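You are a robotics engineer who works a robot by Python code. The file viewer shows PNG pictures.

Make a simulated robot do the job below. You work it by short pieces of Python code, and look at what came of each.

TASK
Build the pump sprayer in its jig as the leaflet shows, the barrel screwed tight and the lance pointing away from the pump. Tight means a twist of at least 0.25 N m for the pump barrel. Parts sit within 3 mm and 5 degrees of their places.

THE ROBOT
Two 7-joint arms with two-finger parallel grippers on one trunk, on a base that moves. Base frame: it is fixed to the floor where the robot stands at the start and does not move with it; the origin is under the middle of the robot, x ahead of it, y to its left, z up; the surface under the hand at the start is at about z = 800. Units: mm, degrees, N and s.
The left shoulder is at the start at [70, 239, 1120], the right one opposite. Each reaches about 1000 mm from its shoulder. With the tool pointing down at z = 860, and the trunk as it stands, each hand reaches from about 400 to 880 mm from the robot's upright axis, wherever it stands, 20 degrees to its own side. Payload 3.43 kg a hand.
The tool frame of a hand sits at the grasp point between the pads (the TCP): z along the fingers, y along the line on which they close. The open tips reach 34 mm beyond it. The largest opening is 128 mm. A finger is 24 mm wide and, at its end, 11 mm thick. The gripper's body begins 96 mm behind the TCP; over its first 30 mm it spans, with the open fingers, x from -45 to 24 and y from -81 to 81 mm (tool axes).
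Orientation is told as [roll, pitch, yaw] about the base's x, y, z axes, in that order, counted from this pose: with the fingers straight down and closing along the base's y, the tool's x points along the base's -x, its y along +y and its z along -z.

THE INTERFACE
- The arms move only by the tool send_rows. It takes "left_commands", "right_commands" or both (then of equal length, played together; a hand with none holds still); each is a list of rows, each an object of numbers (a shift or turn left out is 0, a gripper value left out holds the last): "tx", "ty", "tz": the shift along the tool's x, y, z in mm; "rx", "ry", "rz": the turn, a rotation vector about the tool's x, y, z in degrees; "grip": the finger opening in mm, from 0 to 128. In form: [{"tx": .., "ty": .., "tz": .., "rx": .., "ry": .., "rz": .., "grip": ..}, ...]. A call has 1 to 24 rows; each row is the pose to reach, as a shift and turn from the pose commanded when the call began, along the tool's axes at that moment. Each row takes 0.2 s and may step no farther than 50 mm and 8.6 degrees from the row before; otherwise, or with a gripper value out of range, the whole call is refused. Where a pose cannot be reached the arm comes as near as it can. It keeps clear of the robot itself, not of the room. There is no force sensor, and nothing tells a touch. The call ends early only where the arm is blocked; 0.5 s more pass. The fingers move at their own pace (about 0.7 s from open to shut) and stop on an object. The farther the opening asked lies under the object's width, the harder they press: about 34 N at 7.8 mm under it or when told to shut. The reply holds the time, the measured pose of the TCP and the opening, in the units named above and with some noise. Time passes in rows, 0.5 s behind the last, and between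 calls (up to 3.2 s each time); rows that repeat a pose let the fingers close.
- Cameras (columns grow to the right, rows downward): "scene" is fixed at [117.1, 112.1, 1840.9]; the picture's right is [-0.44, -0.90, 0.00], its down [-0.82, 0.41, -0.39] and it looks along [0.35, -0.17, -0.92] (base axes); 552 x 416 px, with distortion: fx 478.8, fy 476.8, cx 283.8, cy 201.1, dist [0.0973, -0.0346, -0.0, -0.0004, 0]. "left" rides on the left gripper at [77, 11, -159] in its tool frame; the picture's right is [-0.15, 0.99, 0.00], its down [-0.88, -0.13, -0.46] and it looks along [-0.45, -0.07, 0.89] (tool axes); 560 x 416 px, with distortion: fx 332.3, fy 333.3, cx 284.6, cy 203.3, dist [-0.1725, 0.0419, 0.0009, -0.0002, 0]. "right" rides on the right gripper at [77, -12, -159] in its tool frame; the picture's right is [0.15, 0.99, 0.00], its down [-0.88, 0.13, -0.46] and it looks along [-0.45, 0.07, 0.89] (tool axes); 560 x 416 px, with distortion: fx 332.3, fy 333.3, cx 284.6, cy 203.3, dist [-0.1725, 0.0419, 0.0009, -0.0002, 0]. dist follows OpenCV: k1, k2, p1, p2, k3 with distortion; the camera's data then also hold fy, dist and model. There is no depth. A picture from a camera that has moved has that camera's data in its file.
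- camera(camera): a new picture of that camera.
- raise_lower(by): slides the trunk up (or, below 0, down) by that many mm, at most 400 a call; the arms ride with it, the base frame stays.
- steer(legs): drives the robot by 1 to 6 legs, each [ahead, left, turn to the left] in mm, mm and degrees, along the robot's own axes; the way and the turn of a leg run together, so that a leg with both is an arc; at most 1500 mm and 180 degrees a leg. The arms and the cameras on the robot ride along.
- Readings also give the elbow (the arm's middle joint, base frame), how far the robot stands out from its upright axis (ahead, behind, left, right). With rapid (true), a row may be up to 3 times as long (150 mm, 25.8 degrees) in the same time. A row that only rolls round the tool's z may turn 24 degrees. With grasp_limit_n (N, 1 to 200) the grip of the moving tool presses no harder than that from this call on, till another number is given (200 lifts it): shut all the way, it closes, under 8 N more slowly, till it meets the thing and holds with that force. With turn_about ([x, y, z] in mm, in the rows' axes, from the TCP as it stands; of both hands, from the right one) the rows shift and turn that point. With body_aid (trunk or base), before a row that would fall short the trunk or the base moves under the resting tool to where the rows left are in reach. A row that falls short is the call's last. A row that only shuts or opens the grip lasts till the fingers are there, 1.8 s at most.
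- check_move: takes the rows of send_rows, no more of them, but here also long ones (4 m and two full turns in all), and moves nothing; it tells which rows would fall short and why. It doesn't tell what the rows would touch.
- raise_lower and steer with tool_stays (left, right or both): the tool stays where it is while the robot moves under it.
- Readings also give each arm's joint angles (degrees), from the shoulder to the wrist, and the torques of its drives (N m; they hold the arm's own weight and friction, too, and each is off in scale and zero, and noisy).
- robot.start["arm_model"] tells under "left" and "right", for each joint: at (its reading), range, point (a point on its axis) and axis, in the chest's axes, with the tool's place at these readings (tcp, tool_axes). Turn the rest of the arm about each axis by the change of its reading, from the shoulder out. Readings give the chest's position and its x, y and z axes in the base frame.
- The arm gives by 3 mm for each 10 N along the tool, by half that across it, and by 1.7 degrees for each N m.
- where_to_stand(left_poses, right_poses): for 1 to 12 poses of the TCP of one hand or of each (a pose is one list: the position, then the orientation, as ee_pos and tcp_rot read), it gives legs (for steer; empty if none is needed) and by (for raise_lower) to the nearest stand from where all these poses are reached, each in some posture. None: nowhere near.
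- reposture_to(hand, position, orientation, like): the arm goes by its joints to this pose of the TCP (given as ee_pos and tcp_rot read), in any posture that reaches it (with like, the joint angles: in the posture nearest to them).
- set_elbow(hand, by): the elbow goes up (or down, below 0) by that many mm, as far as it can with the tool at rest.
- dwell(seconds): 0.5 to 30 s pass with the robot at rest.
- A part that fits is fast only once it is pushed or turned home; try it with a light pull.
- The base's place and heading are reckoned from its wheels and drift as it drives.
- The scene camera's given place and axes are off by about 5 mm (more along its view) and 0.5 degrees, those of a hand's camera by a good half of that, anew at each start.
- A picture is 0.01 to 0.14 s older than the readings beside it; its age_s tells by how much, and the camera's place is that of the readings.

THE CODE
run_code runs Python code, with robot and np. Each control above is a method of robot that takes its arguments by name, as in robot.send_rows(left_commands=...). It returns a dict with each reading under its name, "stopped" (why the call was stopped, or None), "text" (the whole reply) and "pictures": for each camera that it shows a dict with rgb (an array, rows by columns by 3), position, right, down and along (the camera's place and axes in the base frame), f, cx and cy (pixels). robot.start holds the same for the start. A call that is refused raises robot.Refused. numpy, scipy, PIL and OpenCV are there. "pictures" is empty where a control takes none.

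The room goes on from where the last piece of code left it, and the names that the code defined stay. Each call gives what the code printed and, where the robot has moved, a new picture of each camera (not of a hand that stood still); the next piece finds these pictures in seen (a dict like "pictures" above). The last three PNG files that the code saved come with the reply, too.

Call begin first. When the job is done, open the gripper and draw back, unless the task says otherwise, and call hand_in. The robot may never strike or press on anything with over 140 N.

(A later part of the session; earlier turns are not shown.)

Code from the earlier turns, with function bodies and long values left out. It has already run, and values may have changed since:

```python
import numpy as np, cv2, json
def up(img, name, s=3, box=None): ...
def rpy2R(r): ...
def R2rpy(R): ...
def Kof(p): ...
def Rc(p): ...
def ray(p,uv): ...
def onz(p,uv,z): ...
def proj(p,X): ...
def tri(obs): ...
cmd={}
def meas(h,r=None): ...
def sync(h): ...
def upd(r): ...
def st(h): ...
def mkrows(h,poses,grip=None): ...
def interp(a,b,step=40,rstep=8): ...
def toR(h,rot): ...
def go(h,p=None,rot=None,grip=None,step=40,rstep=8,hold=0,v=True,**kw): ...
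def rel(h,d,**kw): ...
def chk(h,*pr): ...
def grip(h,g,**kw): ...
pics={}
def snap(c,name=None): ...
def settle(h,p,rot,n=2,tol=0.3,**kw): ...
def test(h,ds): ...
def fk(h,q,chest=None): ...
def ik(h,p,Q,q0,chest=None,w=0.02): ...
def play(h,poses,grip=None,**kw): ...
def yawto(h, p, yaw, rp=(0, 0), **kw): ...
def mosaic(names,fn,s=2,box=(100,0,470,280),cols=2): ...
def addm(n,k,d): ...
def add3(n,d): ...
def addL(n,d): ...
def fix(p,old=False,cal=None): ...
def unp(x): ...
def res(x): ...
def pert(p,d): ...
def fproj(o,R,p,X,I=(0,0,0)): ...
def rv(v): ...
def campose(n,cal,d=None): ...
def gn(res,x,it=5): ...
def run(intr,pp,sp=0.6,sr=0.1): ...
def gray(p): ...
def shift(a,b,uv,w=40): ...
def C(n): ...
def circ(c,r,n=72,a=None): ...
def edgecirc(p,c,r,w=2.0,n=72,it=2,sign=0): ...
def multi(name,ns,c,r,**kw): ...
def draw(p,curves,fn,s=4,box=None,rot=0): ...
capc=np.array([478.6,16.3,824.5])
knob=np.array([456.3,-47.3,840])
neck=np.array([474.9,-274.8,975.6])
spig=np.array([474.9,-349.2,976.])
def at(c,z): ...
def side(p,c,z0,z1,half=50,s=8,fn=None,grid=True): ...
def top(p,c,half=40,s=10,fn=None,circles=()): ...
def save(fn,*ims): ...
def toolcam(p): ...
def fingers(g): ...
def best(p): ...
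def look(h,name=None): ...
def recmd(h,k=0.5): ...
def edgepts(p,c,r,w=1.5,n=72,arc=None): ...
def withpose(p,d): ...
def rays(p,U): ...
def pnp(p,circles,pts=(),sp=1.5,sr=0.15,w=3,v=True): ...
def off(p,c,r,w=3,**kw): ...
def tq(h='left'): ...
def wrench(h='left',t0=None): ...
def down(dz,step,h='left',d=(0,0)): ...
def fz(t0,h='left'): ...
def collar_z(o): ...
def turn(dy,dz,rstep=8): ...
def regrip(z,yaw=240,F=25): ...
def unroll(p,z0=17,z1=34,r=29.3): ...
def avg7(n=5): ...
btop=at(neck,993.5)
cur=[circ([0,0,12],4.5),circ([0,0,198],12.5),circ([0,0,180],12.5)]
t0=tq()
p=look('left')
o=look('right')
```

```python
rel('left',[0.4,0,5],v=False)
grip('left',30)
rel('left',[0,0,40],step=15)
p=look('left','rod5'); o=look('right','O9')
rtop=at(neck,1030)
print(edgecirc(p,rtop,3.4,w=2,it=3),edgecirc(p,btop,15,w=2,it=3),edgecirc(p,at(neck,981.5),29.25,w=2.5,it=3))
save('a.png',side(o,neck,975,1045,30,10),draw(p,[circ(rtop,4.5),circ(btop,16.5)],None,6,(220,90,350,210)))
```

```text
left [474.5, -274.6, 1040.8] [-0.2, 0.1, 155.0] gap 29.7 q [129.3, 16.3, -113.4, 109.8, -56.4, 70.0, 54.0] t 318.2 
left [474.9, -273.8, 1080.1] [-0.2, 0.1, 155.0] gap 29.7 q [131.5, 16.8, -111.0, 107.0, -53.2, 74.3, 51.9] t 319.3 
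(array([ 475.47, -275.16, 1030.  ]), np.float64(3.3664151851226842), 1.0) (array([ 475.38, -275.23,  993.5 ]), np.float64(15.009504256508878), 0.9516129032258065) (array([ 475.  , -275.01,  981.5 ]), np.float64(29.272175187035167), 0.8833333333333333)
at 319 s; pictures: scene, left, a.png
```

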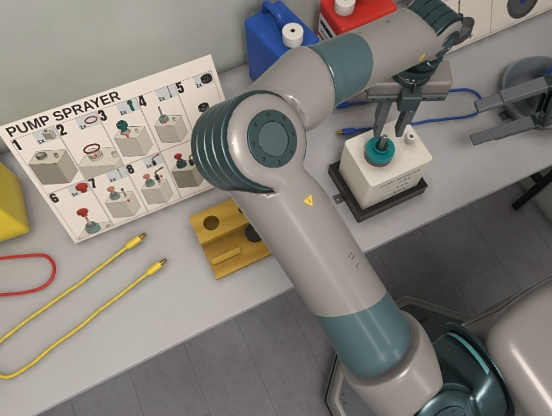

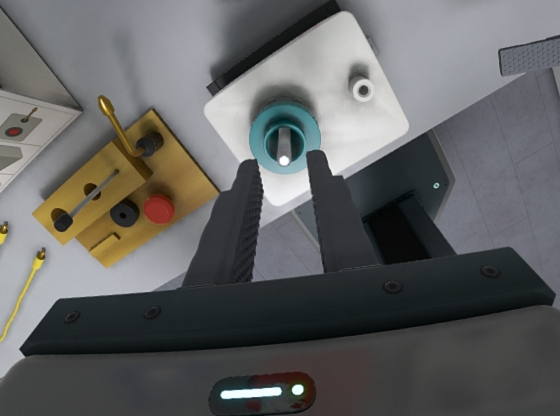

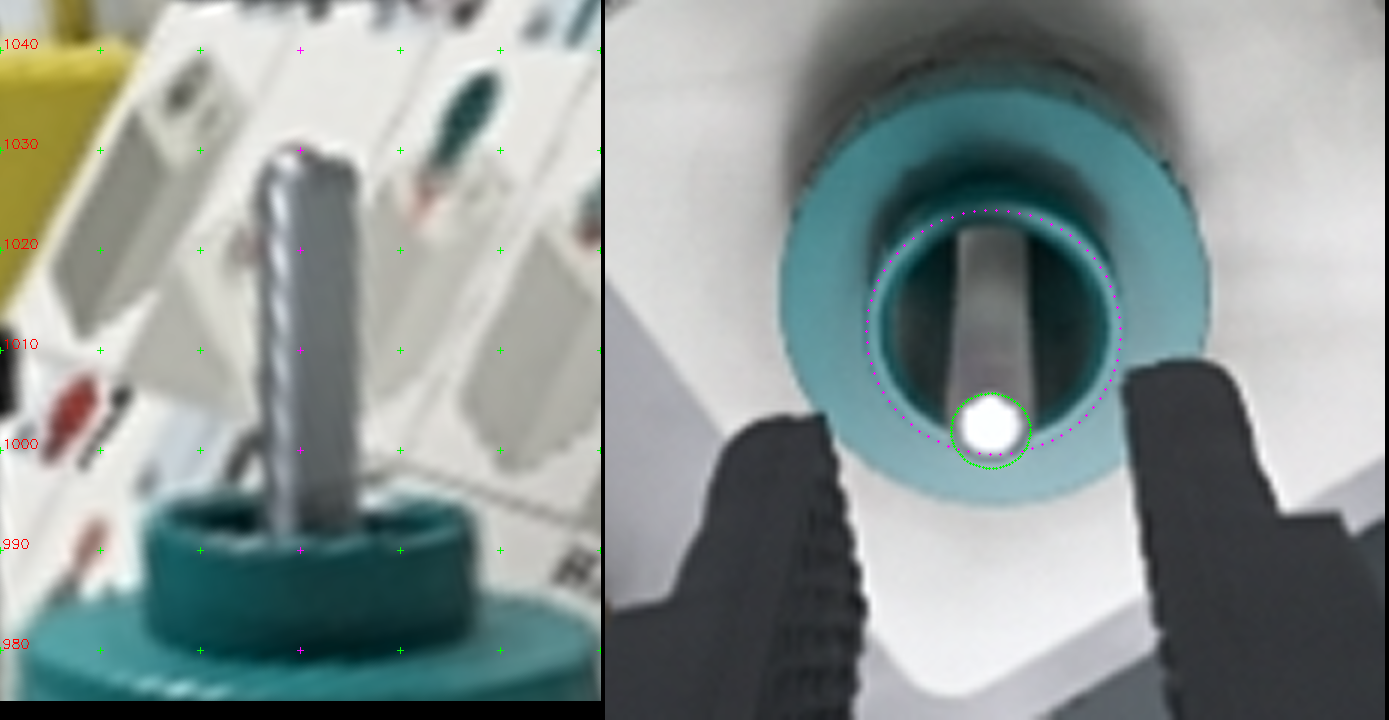

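```python
recmd('left'); rel('left',[0,0,15],grip=53)
yawto('left',[470,15,1090],180); recmd('left')
yawto('left',[478,15,885],180,step=30)
p=look('left','cap1'); d=off(p,capc,21,w=3); d2=off(p,capc,5.5,w=3)
top(p,capc,45,9,'a.png',(5.5,21))
```

```text
left [475.1, -275.0, 1096.1] [-0.3, 0.1, 155.0] gap 53.1 q [132.3, 16.8, -110.0, 105.5, -51.9, 76.2, 51.0] t 320.3 
left [469.8, 14.5, 1089.9] [-0.1, 0.1, 179.6] gap 53.1 q [140.9, 52.0, -123.5, 115.5, -60.2, 86.4, 52.8] t 322.7 
left [478.8, 13.5, 886.7] [-0.1, 0.0, -179.8] gap 53.1 q [116.8, 55.1, -124.2, 122.9, -83.7, 72.2, 62.0] t 325.3 
target-TCP [  1.17   0.42 -61.96] D 41.82 q 0.80 TCP [478.11  13.88 886.46]
target-TCP [  1.34   0.31 -61.96] D 11.04 q 1.00 TCP [478.11  13.88 886.46]
at 325 s; pictures: scene, left, a.png
```

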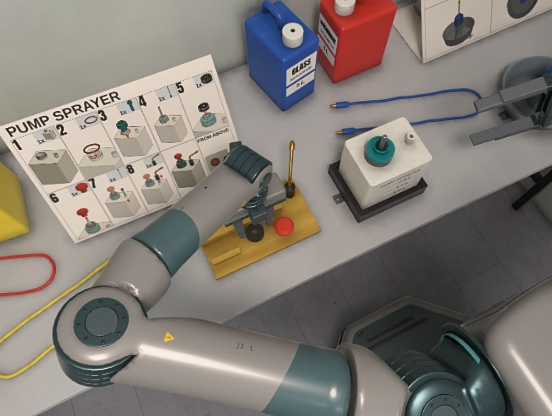

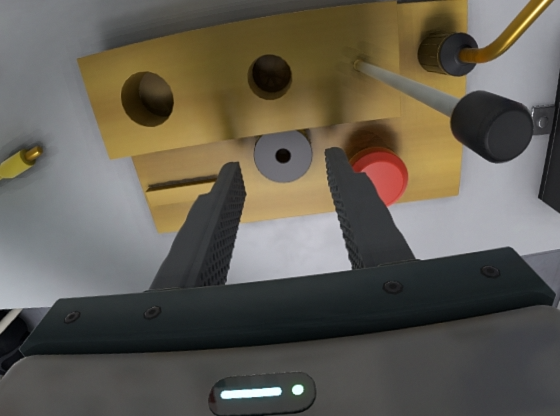

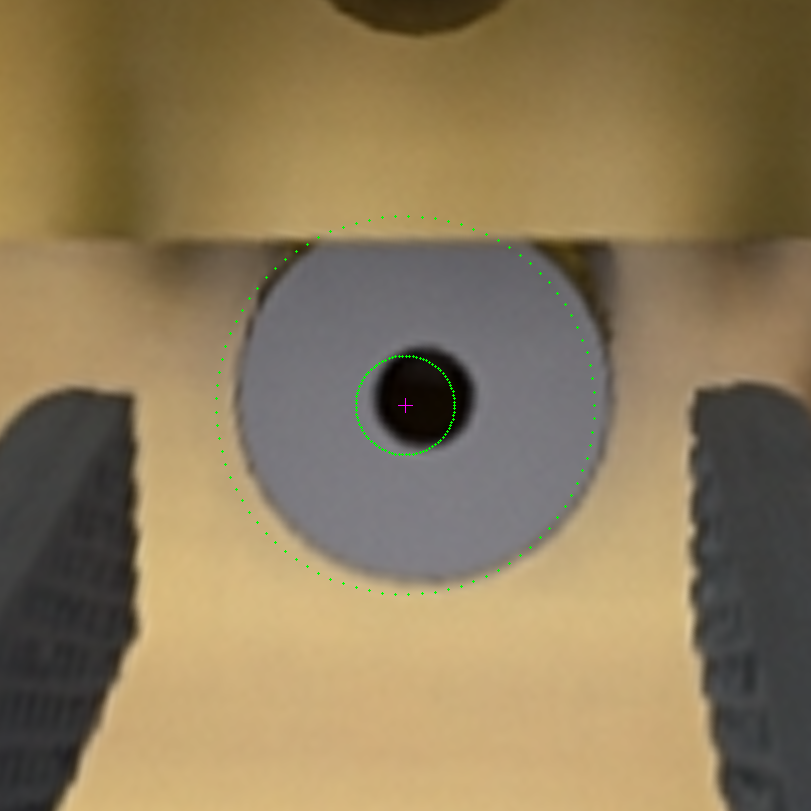

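```python
rel('left',[1.0,0.4,-26],step=12)
p=look('left'); d=off(p,capc+[0,-2,0],5.5,w=3)
rel('left',[d[0]*.8,d[1]*.8,845.3-p['T'][0][2]],step=6)
p=look('left'); d=off(p,capc+[0,-2,0],5.5,w=3)
if np.linalg.norm(d[:2])>1.2: rel('left',[d[0]*.8,d[1]*.8,0])
grip('left',0,grasp_limit_n=22)
p0=look('left','cap2')
rel('left',[-2,0,8],step=4); rel('left',[-3,0,35],step=12)
p=look('left','cap3')
cur=[circ([0,0,21],5.5),circ([0,0,21],21)]
print(edgecirc(toolcam(p),[0,0,21],5.5,w=2),edgecirc(toolcam(p),[0,0,21],21,w=2))
save('a.png',draw(toolcam(p0),cur,None,6,(220,110,350,240)),draw(toolcam(p),cur,None,6,(220,110,350,240)))
```

```text
left [477.7, 15.7, 859.7] [-0.1, 0.0, -179.8] gap 53.1 q [113.7, 54.9, -124.9, 122.5, -86.8, 70.2, 62.7] t 326.4 
target-TCP [  0.64  -0.75 -34.85] D 10.97 q 1.00 TCP [478.24  15.9  859.35]
left [480.6, 14.5, 845.5] [-0.3, 0.2, -179.6] gap 53.1 q [111.9, 54.6, -125.2, 122.1, -88.4, 69.1, 63.2] t 327.4 
target-TCP [ -0.76  -0.56 -20.92] D 11.06 q 1.00 TCP [479.8   14.63 845.42]
left [480.2, 14.1, 845.5] [-0.1, 0.0, -179.8] gap 41.2 q [111.9, 54.5, -125.1, 122.1, -88.3, 69.2, 63.1] t 328.6 
left [476.9, 14.1, 853.4] [-0.3, 0.1, -179.7] gap 41.2 q [112.6, 54.9, -124.7, 122.6, -87.6, 69.9, 63.2] t 329.5 
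left [474.4, 14.9, 889.9] [-0.1, 0.0, -179.9] gap 41.2 q [116.0, 55.7, -122.6, 123.4, -83.8, 73.5, 62.4] t 330.5 
(array([-0.38,  0.68, 21.  ]), np.float64(5.255205668277603), 1.0) (array([-1.09,  0.55, 21.  ]), np.float64(20.793397105849348), 0.9)
at 330 s; pictures: scene, left, a.png
```

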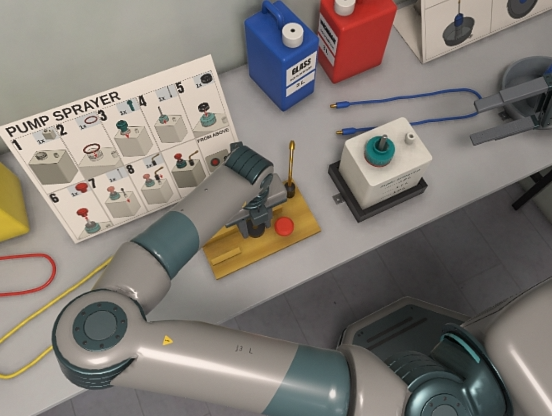

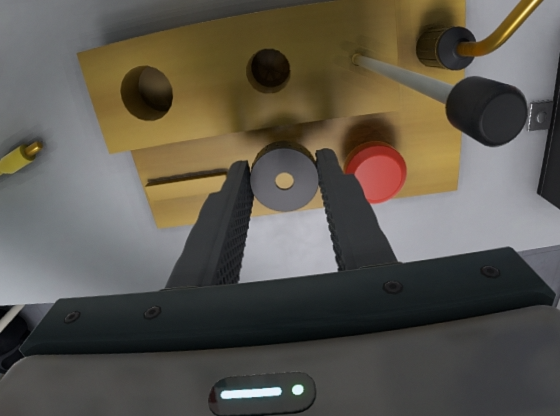

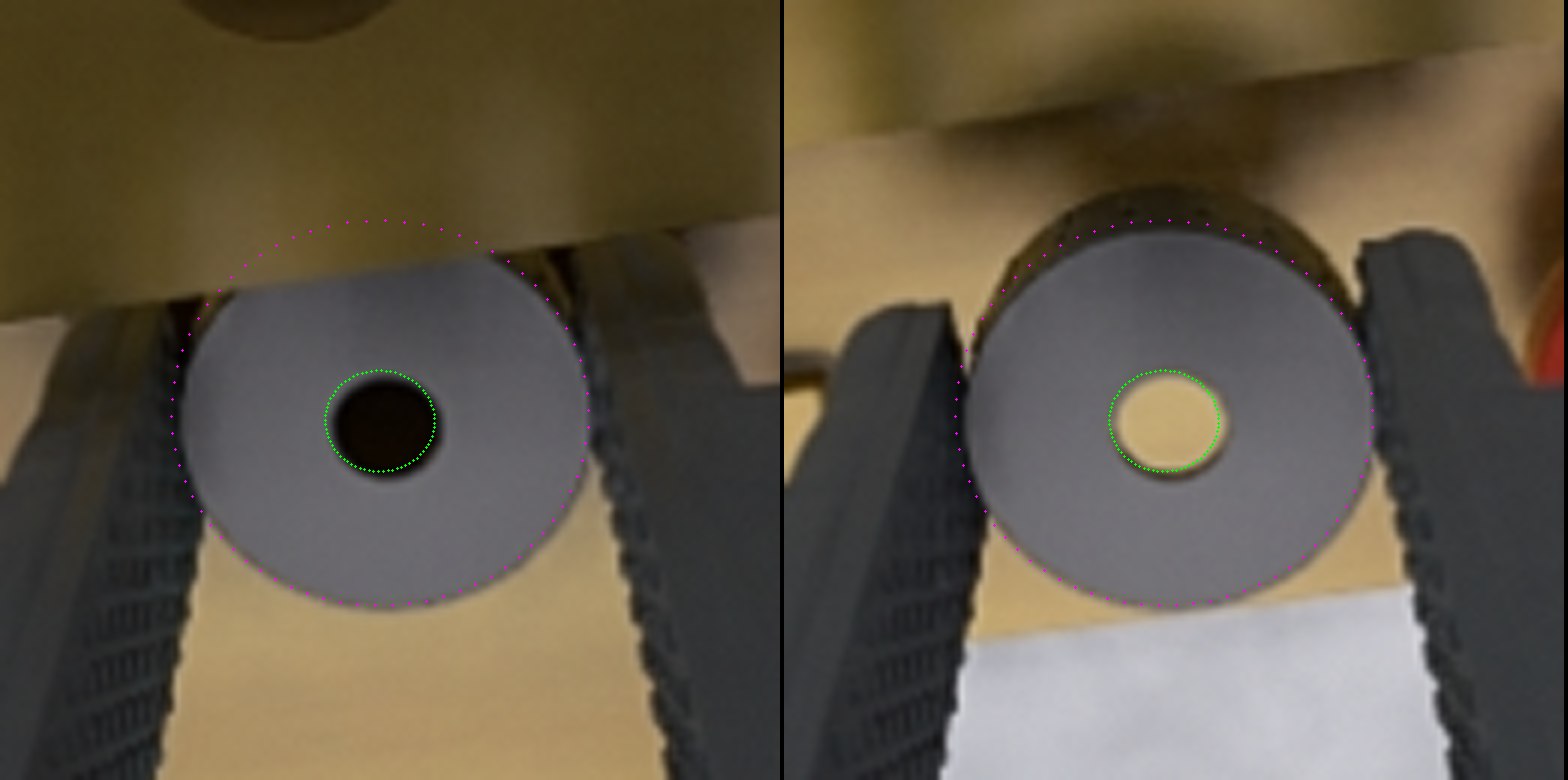

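```python
recmd('left'); yawto('left',[465,15,1110],180); recmd('left')
yawto('left',[475.5,-275,1110],155); recmd('left')
yawto('left',[475.8,-274.8,1076],155,step=12)
p=look('left','cap4'); o=look('right')
def intool(p,c,r,w=2.5):
    c2,r2,q=edgecirc(p,c,r,w=w,it=3); v=p['T'][1].T@(c2-p['T'][0]); print('in tool',v,'D %.2f q %.2f'%(2*r2,q)); return v
intool(p,at(neck,981.5),29.25); intool(p,spig,9); intool(p,spig,3.9)
save('a.png',side(o,neck,1005,1065,30,12),draw(p,[circ(rtop,4.5),circ(btop,16.5),circ(at(neck,981.5),29.25)],None,6,(220,90,350,220)))
```

```text
left [466.0, 14.6, 1109.6] [-0.1, -0.1, -179.9] gap 41.2 q [135.4, 53.9, -112.3, 114.1, -60.6, 94.2, 55.9] t 332.4 
left [473.4, -274.9, 1109.6] [-0.1, 0.3, 155.1] gap 41.2 q [127.8, 18.5, -102.1, 104.6, -55.4, 82.7, 54.7] t 334.5 
left [475.9, -273.7, 1076.2] [0.3, 0.1, 155.1] gap 41.2 q [125.2, 18.7, -103.6, 107.0, -58.3, 79.7, 56.1] t 335.7 
in tool [-0.69  0.94 93.97] D 58.43 q 0.69
in tool [29.95 68.98 99.84] D 17.64 q 0.92
in tool [30.28 68.85 99.84] D 7.62 q 1.00
at 336 s; pictures: scene, left, a.png
```

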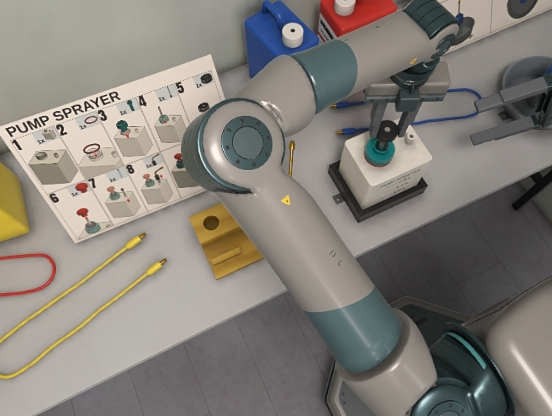

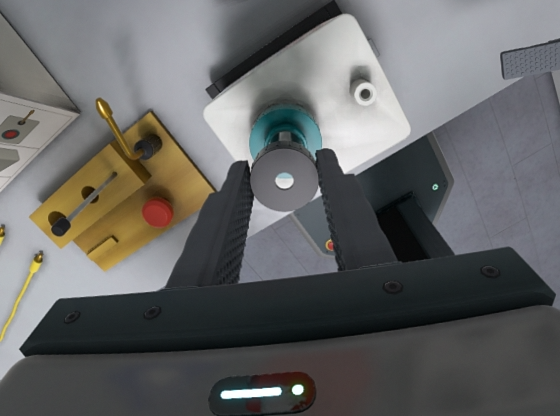

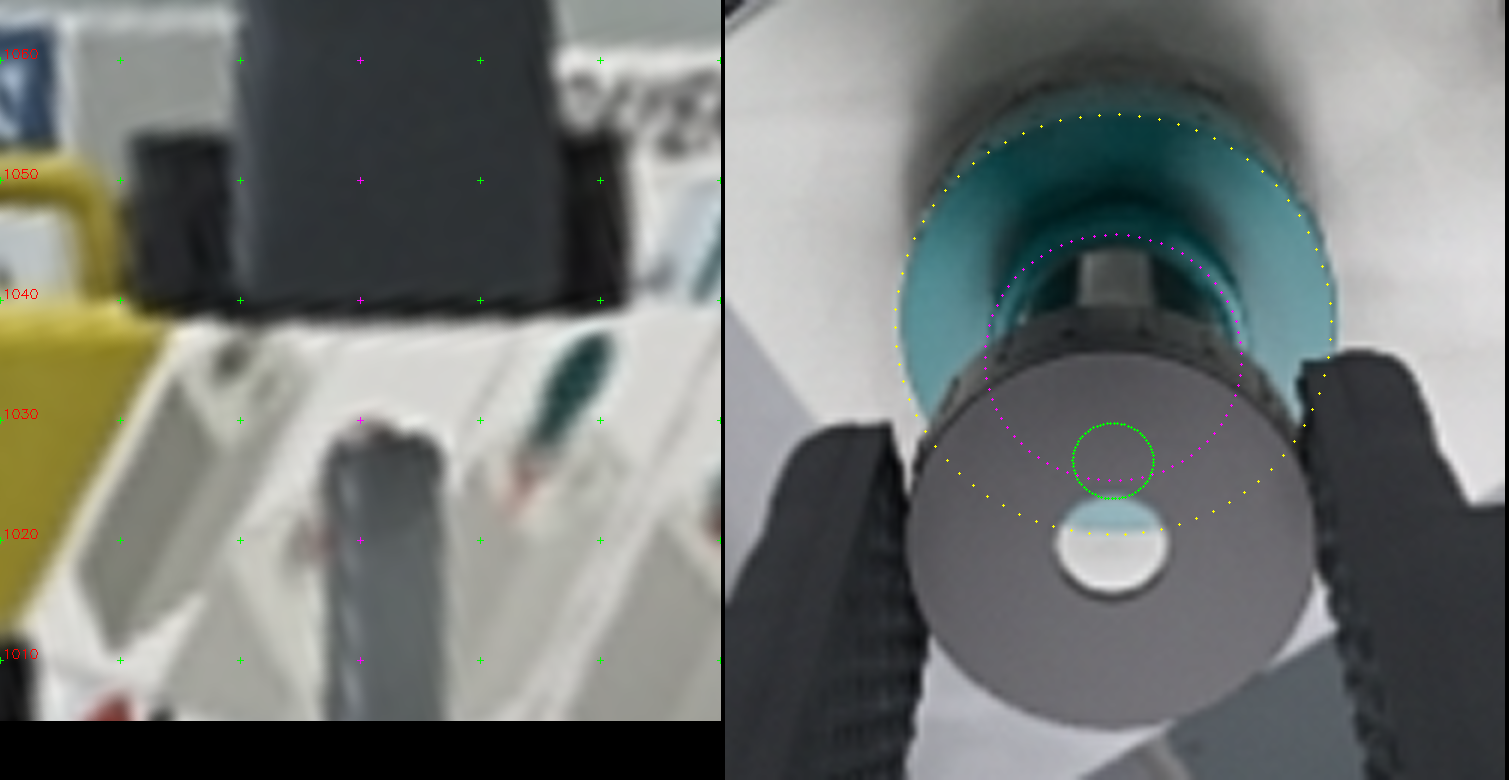

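```python
down(19,5,d=(0.2,-0.3)); t0=tq()
p=look('left'); o=look('right')
intool(p,at(neck,981.5),29.25); intool(p,spig,3.9)
save('a.png',side(o,neck,990,1050,30,12),draw(p,[circ(rtop,4.5),circ(at(neck,981.5),29.25)],None,6,(220,90,350,220)))
```

```text
cmd [ 476.  -275.1 1057. ] meas-cmd [ 1.9 -0.4  0.6] rot [0.2, -0.2, 155.0] gap 41.2 tq [19.34 -0.2   5.34 -5.21  0.23 -0.09  0.24]
in tool [-1.7   1.02 75.92] D 58.75 q 0.80
in tool [29.49 68.7  81.61] D 7.65 q 0.99
at 337 s; pictures: scene, left, a.png
```

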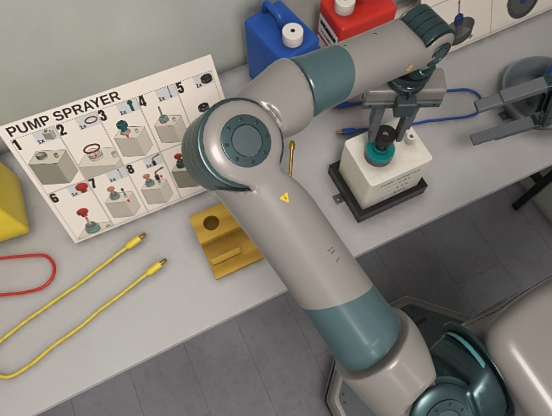

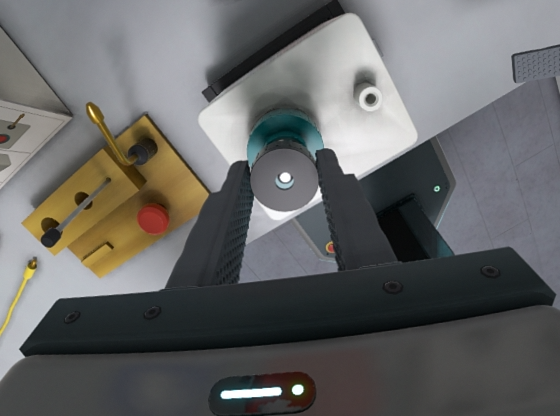

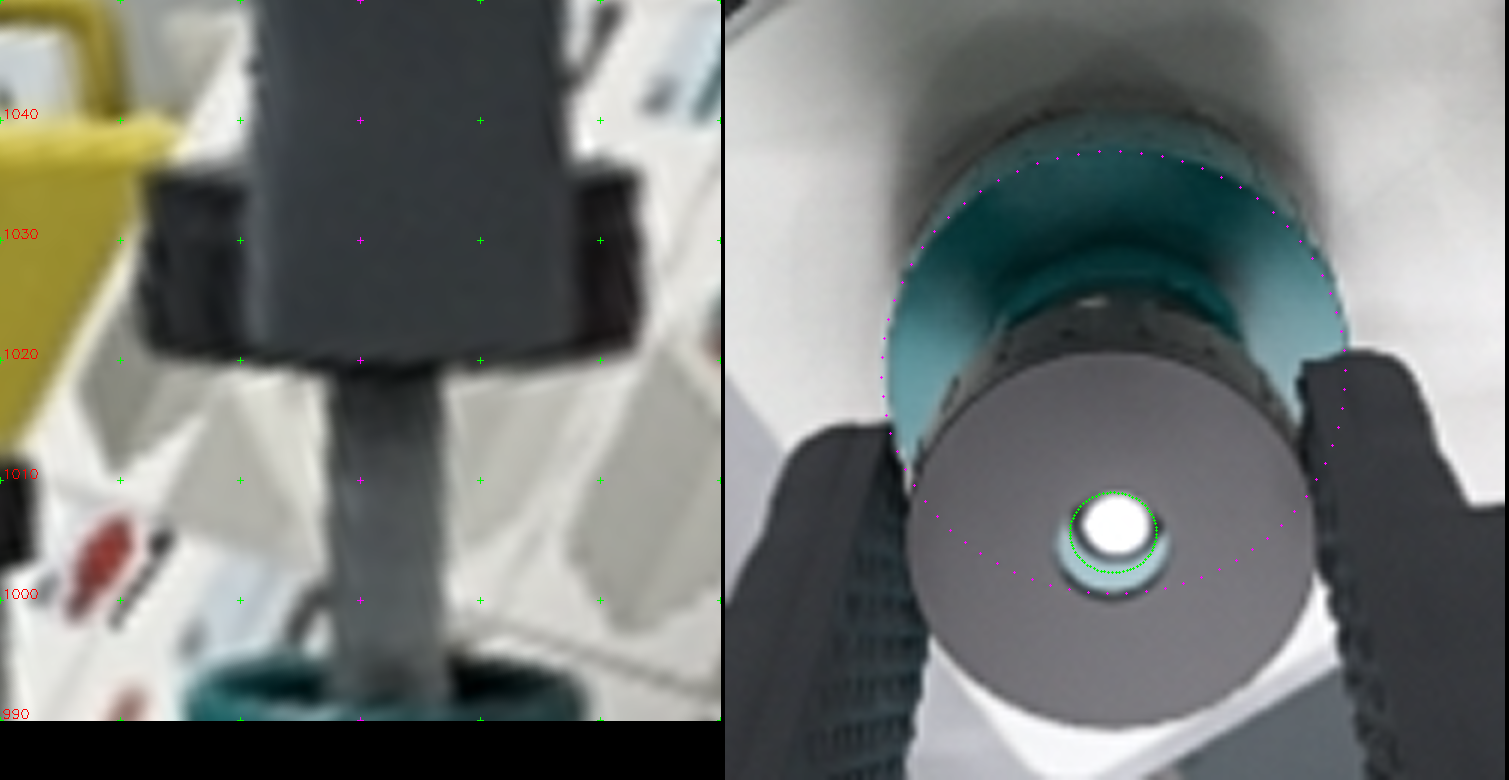

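```python
down(9,2,d=(-0.7,-0.1)); print(fz(t0))
if fz(t0)[2]<5:
    down(14,4); print(fz(t0))
p=look('left'); o=look('right')
intool(p,at(neck,981.5),29.25); intool(p,spig,3.9)
save('a.png',side(o,neck,975,1035,30,12),draw(p,[circ(rtop,4.5),circ(at(neck,981.5),29.25)],None,6,(220,100,350,230)))
```

```text
cmd [ 475.3 -275.2 1048. ] meas-cmd [1.2 0.1 1.4] rot [0.2, -0.2, 155.0] gap 41.2 tq [19.97  0.18  4.21 -4.81  0.22 -0.16  0.11]
[ 0.16 -1.95 -0.09]
cmd [ 475.3 -275.2 1034. ] meas-cmd [1.7 0.6 1.5] rot [0.3, -0.1, 155.0] gap 41.2 tq [20.1   0.31  4.38 -5.42  0.26 -0.11  0.12]
[-0.75 -1.68 -0.51]
in tool [-1.89  0.69 53.73] D 58.93 q 0.94
in tool [29.47 68.4  59.56] D 7.80 q 1.00
at 340 s; pictures: scene, left, a.png
```

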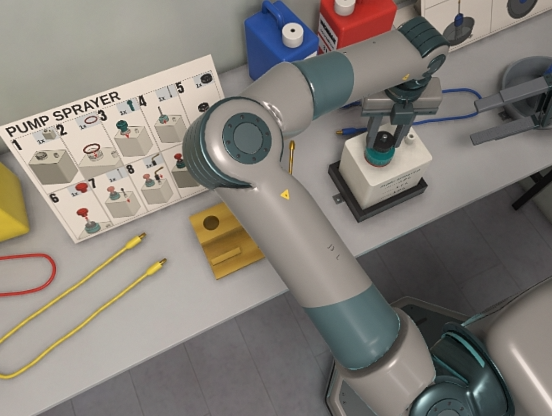

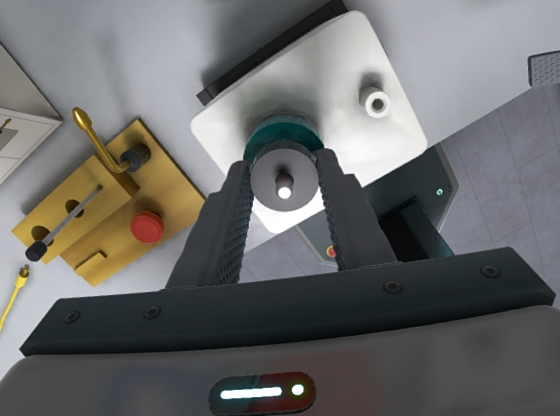

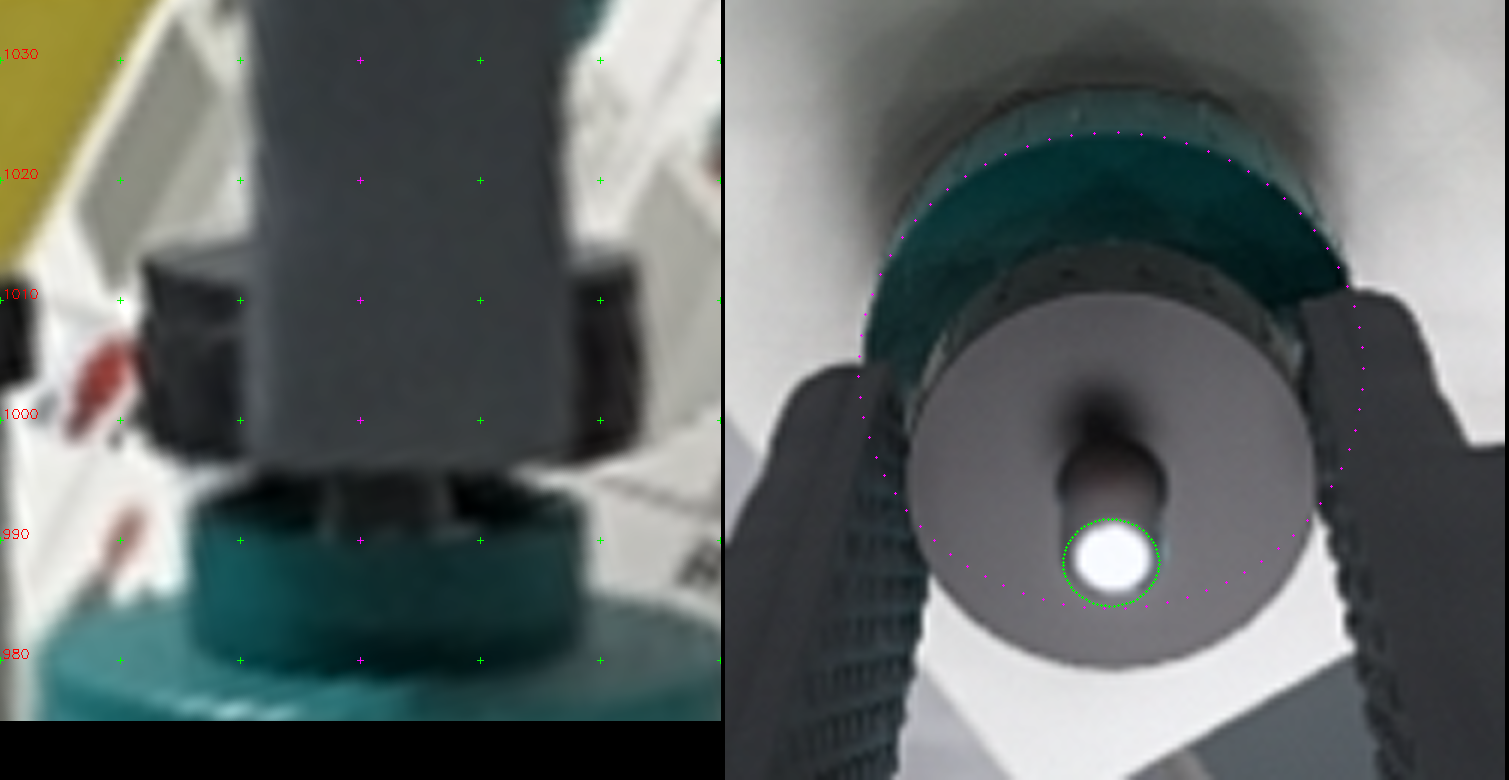

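```python
grip('left',0,grasp_limit_n=34); t0=tq(); ims=[]
down(5,2.5,d=(-0.5,0.2)); print('   F',fz(t0))
for i in range(9):
    down(2.5,2.5); f=fz(t0); print('   F',f); ims.append(side(look('right'),neck,970,1020,30,6))
    if f[2]>11: break
save('a.png',*ims[-5:])
```

```text
left [476.5, -276.2, 1034.9] [0.2, -0.2, 155.0] gap 41.1 q [122.8, 18.1, -106.3, 109.5, -61.6, 75.8, 58.0] t 340.2 
cmd [ 474.8 -275.  1029. ] meas-cmd [ 0.6  0.2 -0.3] rot [0.2, -0.2, 155.0] gap 41.1 tq [19.83  0.38  5.12 -4.23  0.35 -0.02  0.19]
   F [ 1.13 -1.85 -1.1 ]
cmd [ 474.8 -275.  1026.5] meas-cmd [ 1.9 -0.1  1.2] rot [0.2, -0.2, 155.0] gap 41.1 tq [20.11 -0.23  4.19 -4.32  0.23  0.01  0.16]
   F [ 0.56 -1.83 -0.21]
cmd [ 474.8 -275.  1024. ] meas-cmd [ 0.1 -0.1  0.8] rot [0.2, -0.1, 155.0] gap 41.1 tq [19.45 -0.66  4.94 -3.92  0.4   0.07  0.19]
   F [ 1.81 -0.71  0.15]
cmd [ 474.8 -275.  1021.5] meas-cmd [ 0.  -0.4  3.1] rot [0.3, -0.1, 155.0] gap 41.1 tq [19.22 -0.11  4.33 -3.31  0.46  0.3   0.17]
   F [ 2.57 -2.61  0.53]
cmd [ 474.8 -275.  1019. ] meas-cmd [1.1 0.1 0.2] rot [0.2, -0.2, 155.0] gap 41.1 tq [19.96 -0.04  4.93 -3.98  0.43 -0.13  0.18]
   F [ 1.65 -1.55 -0.95]
cmd [ 474.8 -275.  1016.5] meas-cmd [ 1.5 -0.4  3.2] rot [0.1, -0.2, 155.0] gap 41.1 tq [19.64 -1.1   4.56 -4.39  0.36 -0.67  0.14]
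   F [0.48 0.75 0.9 ]
cmd [ 474.8 -275.  1014. ] meas-cmd [ 1.3 -0.4  5.9] rot [-0.1, 0.0, 155.2] gap 41.1 tq [16.93 -1.76  3.58 -1.75  0.66 -0.53  0.12]
   F [ 4.41 -0.05  5.71]
cmd [ 474.8 -275.  1011.5] meas-cmd [ 1.2 -0.5  8.4] rot [-0.1, 0.0, 155.2] gap 41.1 tq [14.76 -2.73  2.42 -1.42  0.8  -0.61  0.15]
   F [ 4.    1.23 10.73]
cmd [ 474.8 -275.  1009. ] meas-cmd [ 1.2 -0.3 10.7] rot [0.1, 0.2, 155.0] gap 41.1 tq [11.9  -2.51  0.72  0.35  0.51 -0.37  0.13]
   F [ 5.08 -0.56 16.33]
at 346 s; pictures: scene, left, a.png
```

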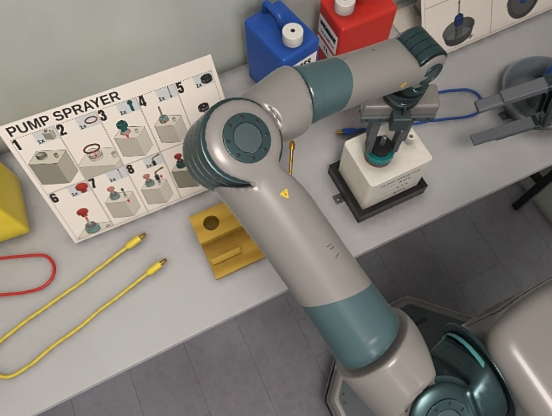

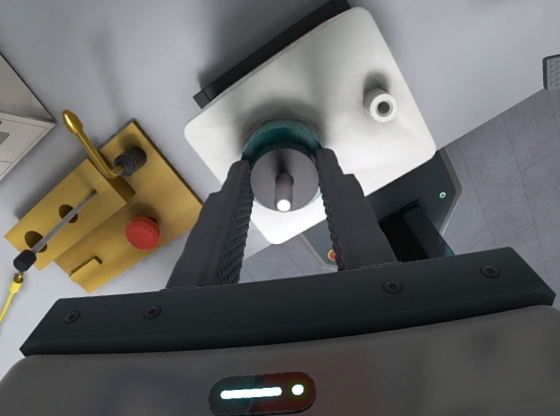

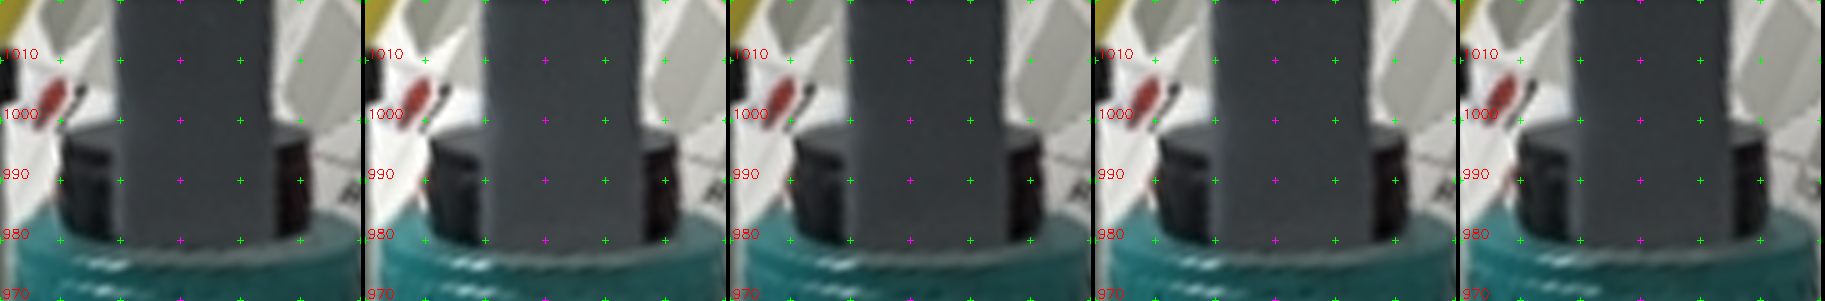

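```python
ims=[]
for z in (1018,1021,1023):
    down(cmd['left'][0][2]-z,3); print('   F',fz(t0)); ims.append(side(look('right'),neck,970,1020,30,9))
save('a.png',*ims)
```

```text
cmd [ 474.8 -275.  1018. ] meas-cmd [ 1.3 -0.4  1.7] rot [0.2, 0.1, 155.0] gap 41.1 tq [19.87 -0.16  4.87 -3.68  0.6  -0.2   0.19]
   F [ 2.33 -1.59 -0.79]
cmd [ 474.8 -275.  1021. ] meas-cmd [-0.7 -0.8 -0.2] rot [0.1, 0.0, 155.1] gap 41.1 tq [21.58 -0.16  5.76 -5.18  0.54  0.08  0.14]
   F [ 0.75 -0.89 -4.1 ]
cmd [ 474.8 -275.  1023. ] meas-cmd [-0.8 -0.9 -0.2] rot [0.1, 0.1, 155.1] gap 41.1 tq [21.73  0.75  5.37 -5.1   0.44 -0.04  0.18]
   F [ 0.33 -2.44 -4.41]
at 348 s; pictures: scene, left, a.png
```

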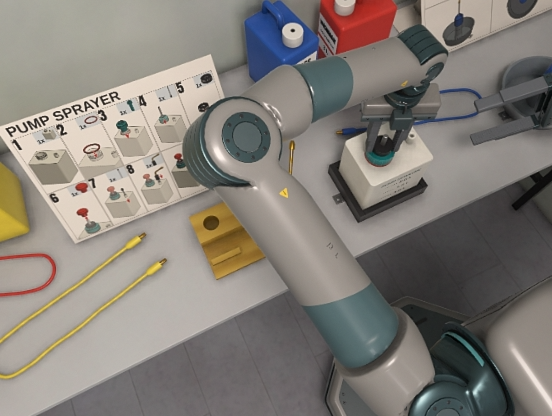

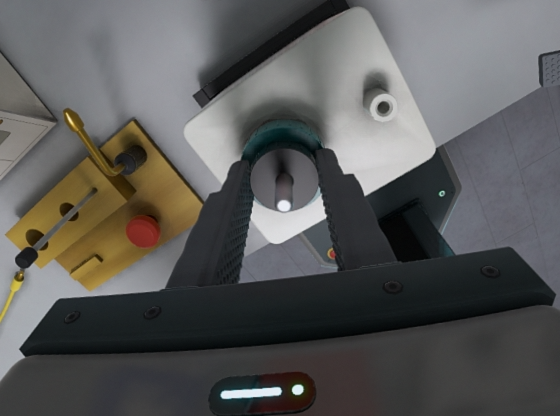

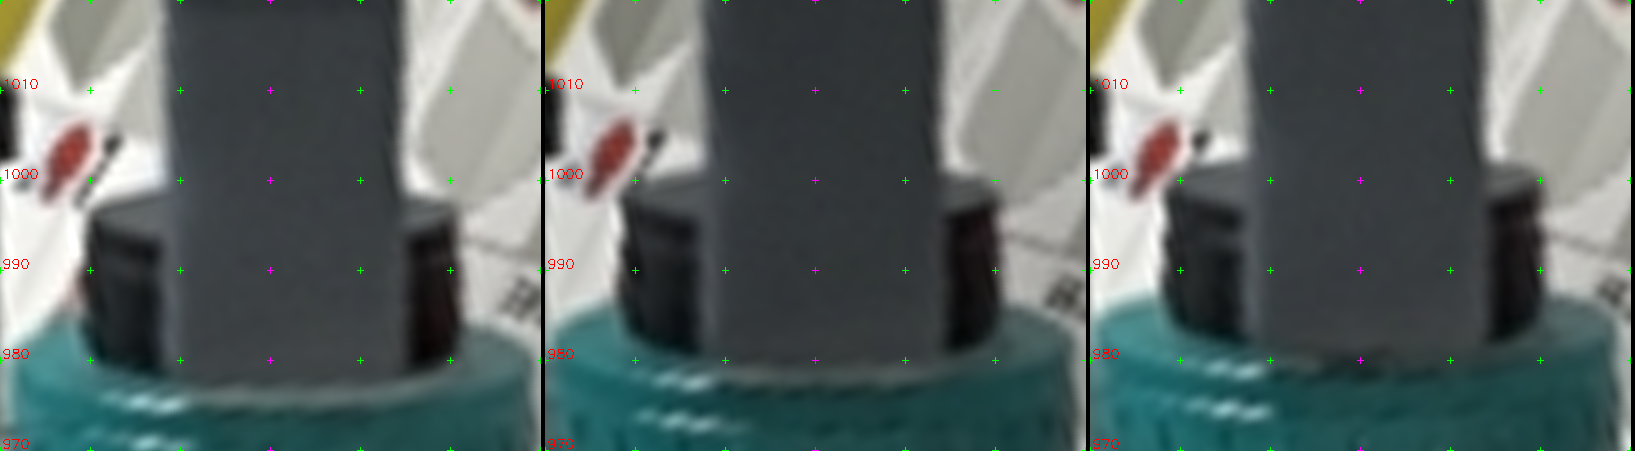

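```python
down(7,2.5); print('   F',fz(t0)); down(-2,2)
grip('left',55)
rel('left',[0,0,62],step=15)
p=look('left','cap5'); o=look('right','O10')
print(edgecirc(p,rtop,3.4,w=2,it=3),edgecirc(p,at(neck,997.5),21,w=2,it=3),edgecirc(p,at(neck,981.5),29.25,w=2.5,it=3),edgecirc(p,spig,3.9,w=2,it=3))
save('a.png',side(pics and best(pics['O9']),neck,935,1045,45,8),side(o,neck,935,1045,45,8))
```

```text
cmd [ 474.8 -275.  1016. ] meas-cmd [-0.4  0.3  1.8] rot [0.2, 0.0, 155.1] gap 41.1 tq [18.73 -0.69  4.47 -3.92  0.61 -0.12  0.22]
   F [ 1.48 -0.52  1.72]
cmd [ 474.8 -275.  1018. ] meas-cmd [-0.4  0.3 -0.2] rot [0.2, 0.0, 155.1] gap 41.1 tq [19.99 -1.77  5.16 -3.69  0.64  0.07  0.17]
left [474.0, -274.7, 1018.2] [0.1, -0.1, 155.1] gap 55.3 q [121.5, 18.1, -106.9, 110.8, -63.4, 74.6, 59.2] t 349.8 
left [475.2, -274.6, 1081.3] [0.1, -0.1, 155.1] gap 55.3 q [126.0, 18.4, -103.8, 106.6, -57.4, 80.0, 55.7] t 351.2 
(array([ 474.93, -275.04, 1030.  ]), np.float64(3.4739493465908464), 1.0) (array([ 474.61, -274.97,  997.5 ]), np.float64(20.88365508126422), 0.8873239436619719) (array([ 474.52, -274.8 ,  981.5 ]), np.float64(29.190347620248847), 0.765625) (array([ 475.17, -349.25,  976.  ]), np.float64(3.7993647793367393), 1.0)
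at 351 s; pictures: scene, left, a.png
```

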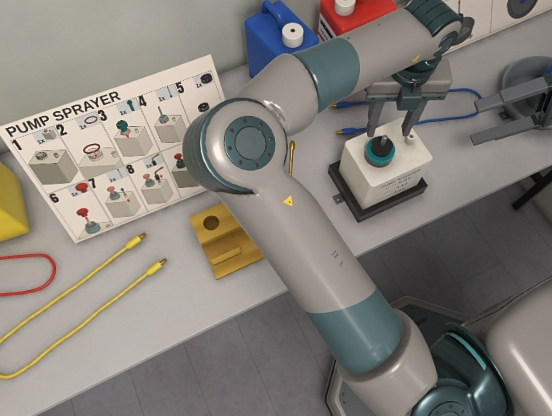

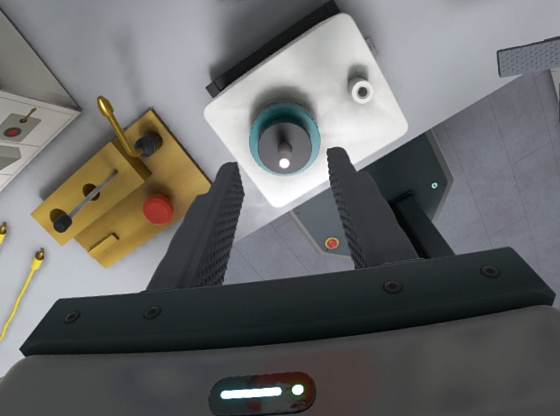

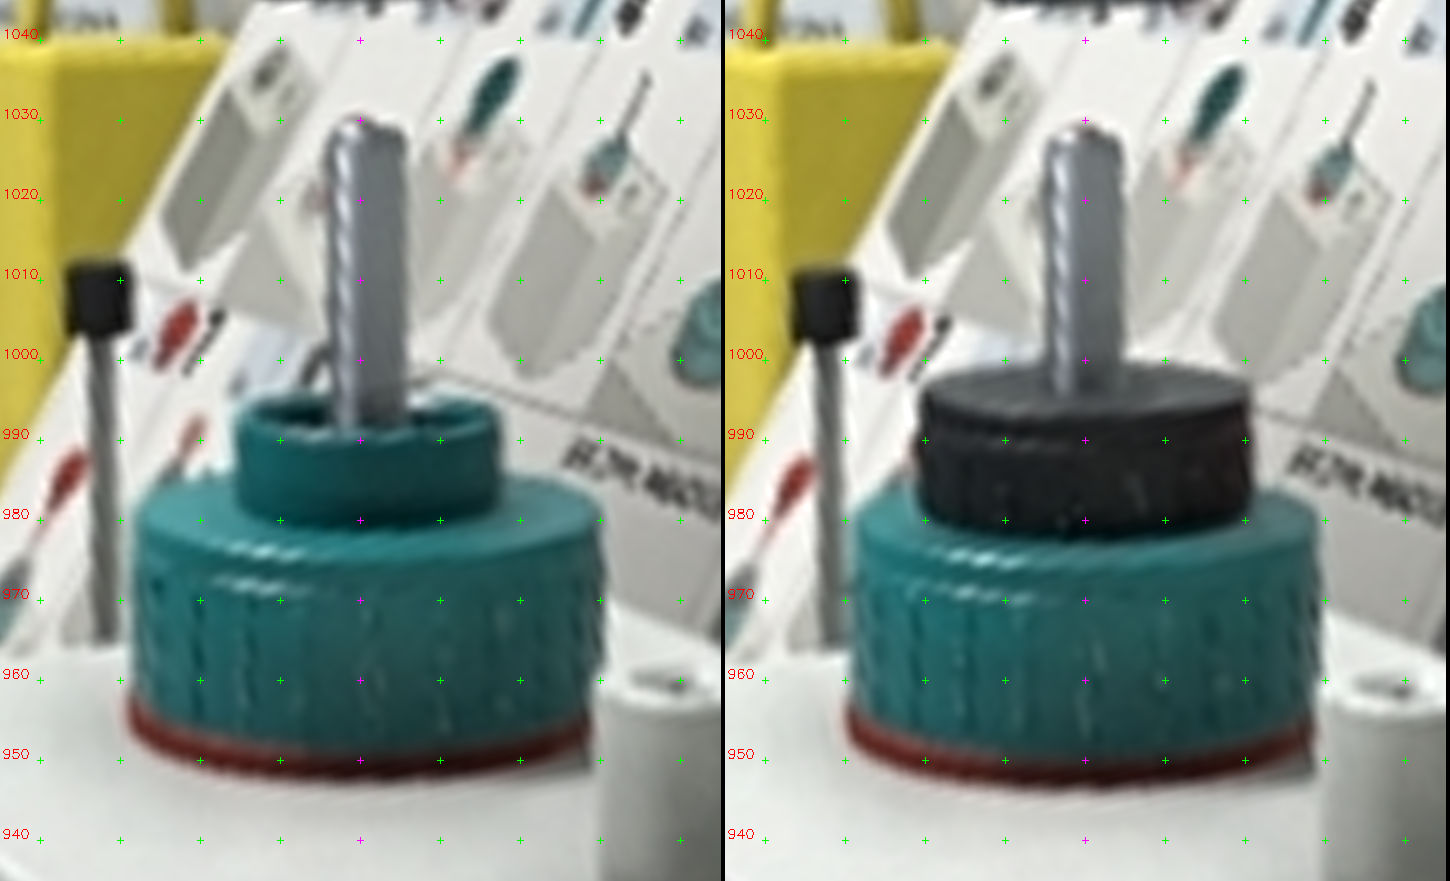

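```python
recmd('left'); rel('left',[0,0,15],grip=58)
yawto('left',[456,-48.5,1095],160); recmd('left')
yawto('left',[456,-48.5,895],160,step=30)
p=look('left','kn1'); d=off(p,at(knob,836),22,w=3)
top(p,at(knob,836),40,10,'a.png',(22,))
```

```text
left [475.1, -275.5, 1097.9] [0.1, -0.1, 155.1] gap 58.3 q [126.9, 18.5, -102.9, 105.1, -56.1, 81.7, 54.8] t 351.9 
left [455.2, -47.3, 1094.6] [0.3, -0.2, 159.8] gap 58.3 q [130.4, 48.7, -107.1, 118.4, -60.4, 90.3, 45.2] t 353.7 
left [458.5, -49.7, 894.6] [0.1, 0.1, 160.3] gap 58.3 q [112.9, 49.1, -117.7, 127.4, -84.0, 73.0, 53.6] t 356.3 
target-TCP [ -3.02   3.37 -58.36] D 44.40 q 0.87 TCP [458.04 -49.91 894.36]
at 356 s; pictures: scene, left, a.png
```

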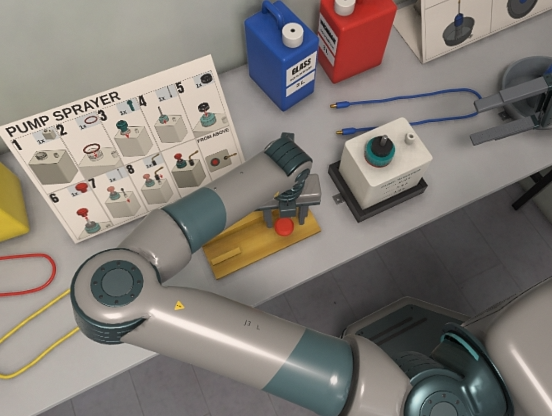

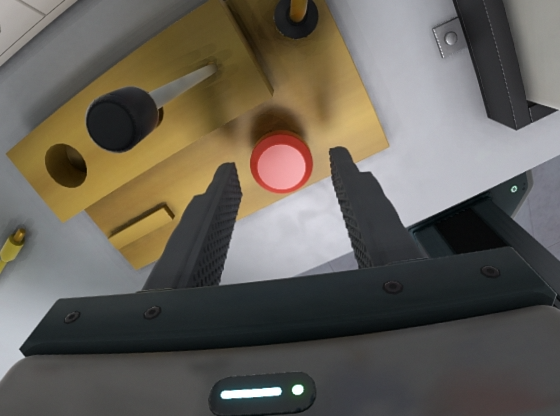

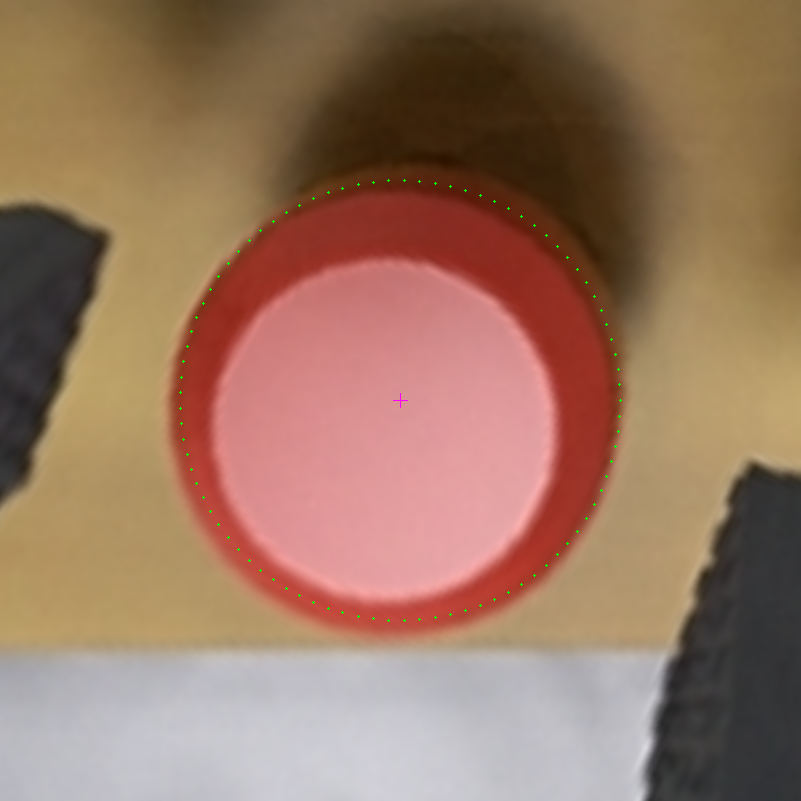

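```python
d=off(p,at(knob,842),16.8,w=3)
rel('left',[d[0]*.85,d[1]*.85,-28],step=12)
p=look('left'); d=off(p,at(knob,842),16.8,w=3)
rel('left',[d[0]*.8,d[1]*.8,854-p['T'][0][2]],step=6)
p=look('left'); d=off(p,at(knob,842),16.8,w=3)
if np.linalg.norm(d[:2])>1.2: rel('left',[d[0]*.8,d[1]*.8,0])
grip('left',0,grasp_limit_n=25)
p0=look('left','kn2')
rel('left',[0,0,35],step=8)
p=look('left','kn3')
cur=[circ([0,0,12],16.8),circ([0,0,17],22)]
print(edgecirc(toolcam(p0),[0,0,12],16.8,w=2),edgecirc(toolcam(p),[0,0,12],16.8,w=2))
save('a.png',draw(toolcam(p0),cur,None,6,(220,110,350,240)),draw(toolcam(p),cur,None,6,(220,110,350,240)))
```

```text
target-TCP [ -2.75   3.06 -52.36] D 33.27 q 1.00 TCP [458.04 -49.91 894.36]
left [456.0, -48.8, 865.8] [0.1, 0.1, 160.3] gap 58.3 q [109.8, 49.1, -118.7, 127.7, -88.0, 71.3, 54.9] t 357.5 
target-TCP [ -0.61   1.5  -24.39] D 33.33 q 1.00 TCP [455.24 -48.22 866.39]
left [454.4, -46.7, 854.2] [0.1, 0.1, 160.3] gap 58.3 q [109.2, 49.0, -120.2, 127.9, -89.6, 69.9, 55.3] t 358.4 
target-TCP [  0.76  -0.12 -12.94] D 33.44 q 1.00 TCP [454.32 -46.35 854.94]
left [454.3, -46.9, 854.3] [0.1, 0.0, 160.3] gap 42.2 q [109.1, 49.0, -120.2, 127.8, -89.5, 70.0, 55.2] t 359.4 
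left [454.9, -44.8, 889.8] [0.1, -0.2, 160.2] gap 42.2 q [112.4, 49.9, -117.9, 127.8, -84.8, 73.1, 53.4] t 361.2 
(array([ 1.27,  0.47, 12.  ]), np.float64(16.63467974999051), 1.0) (array([ 1.24,  0.49, 12.  ]), np.float64(16.635040981701927), 1.0)
at 361 s; pictures: scene, left, a.png
```

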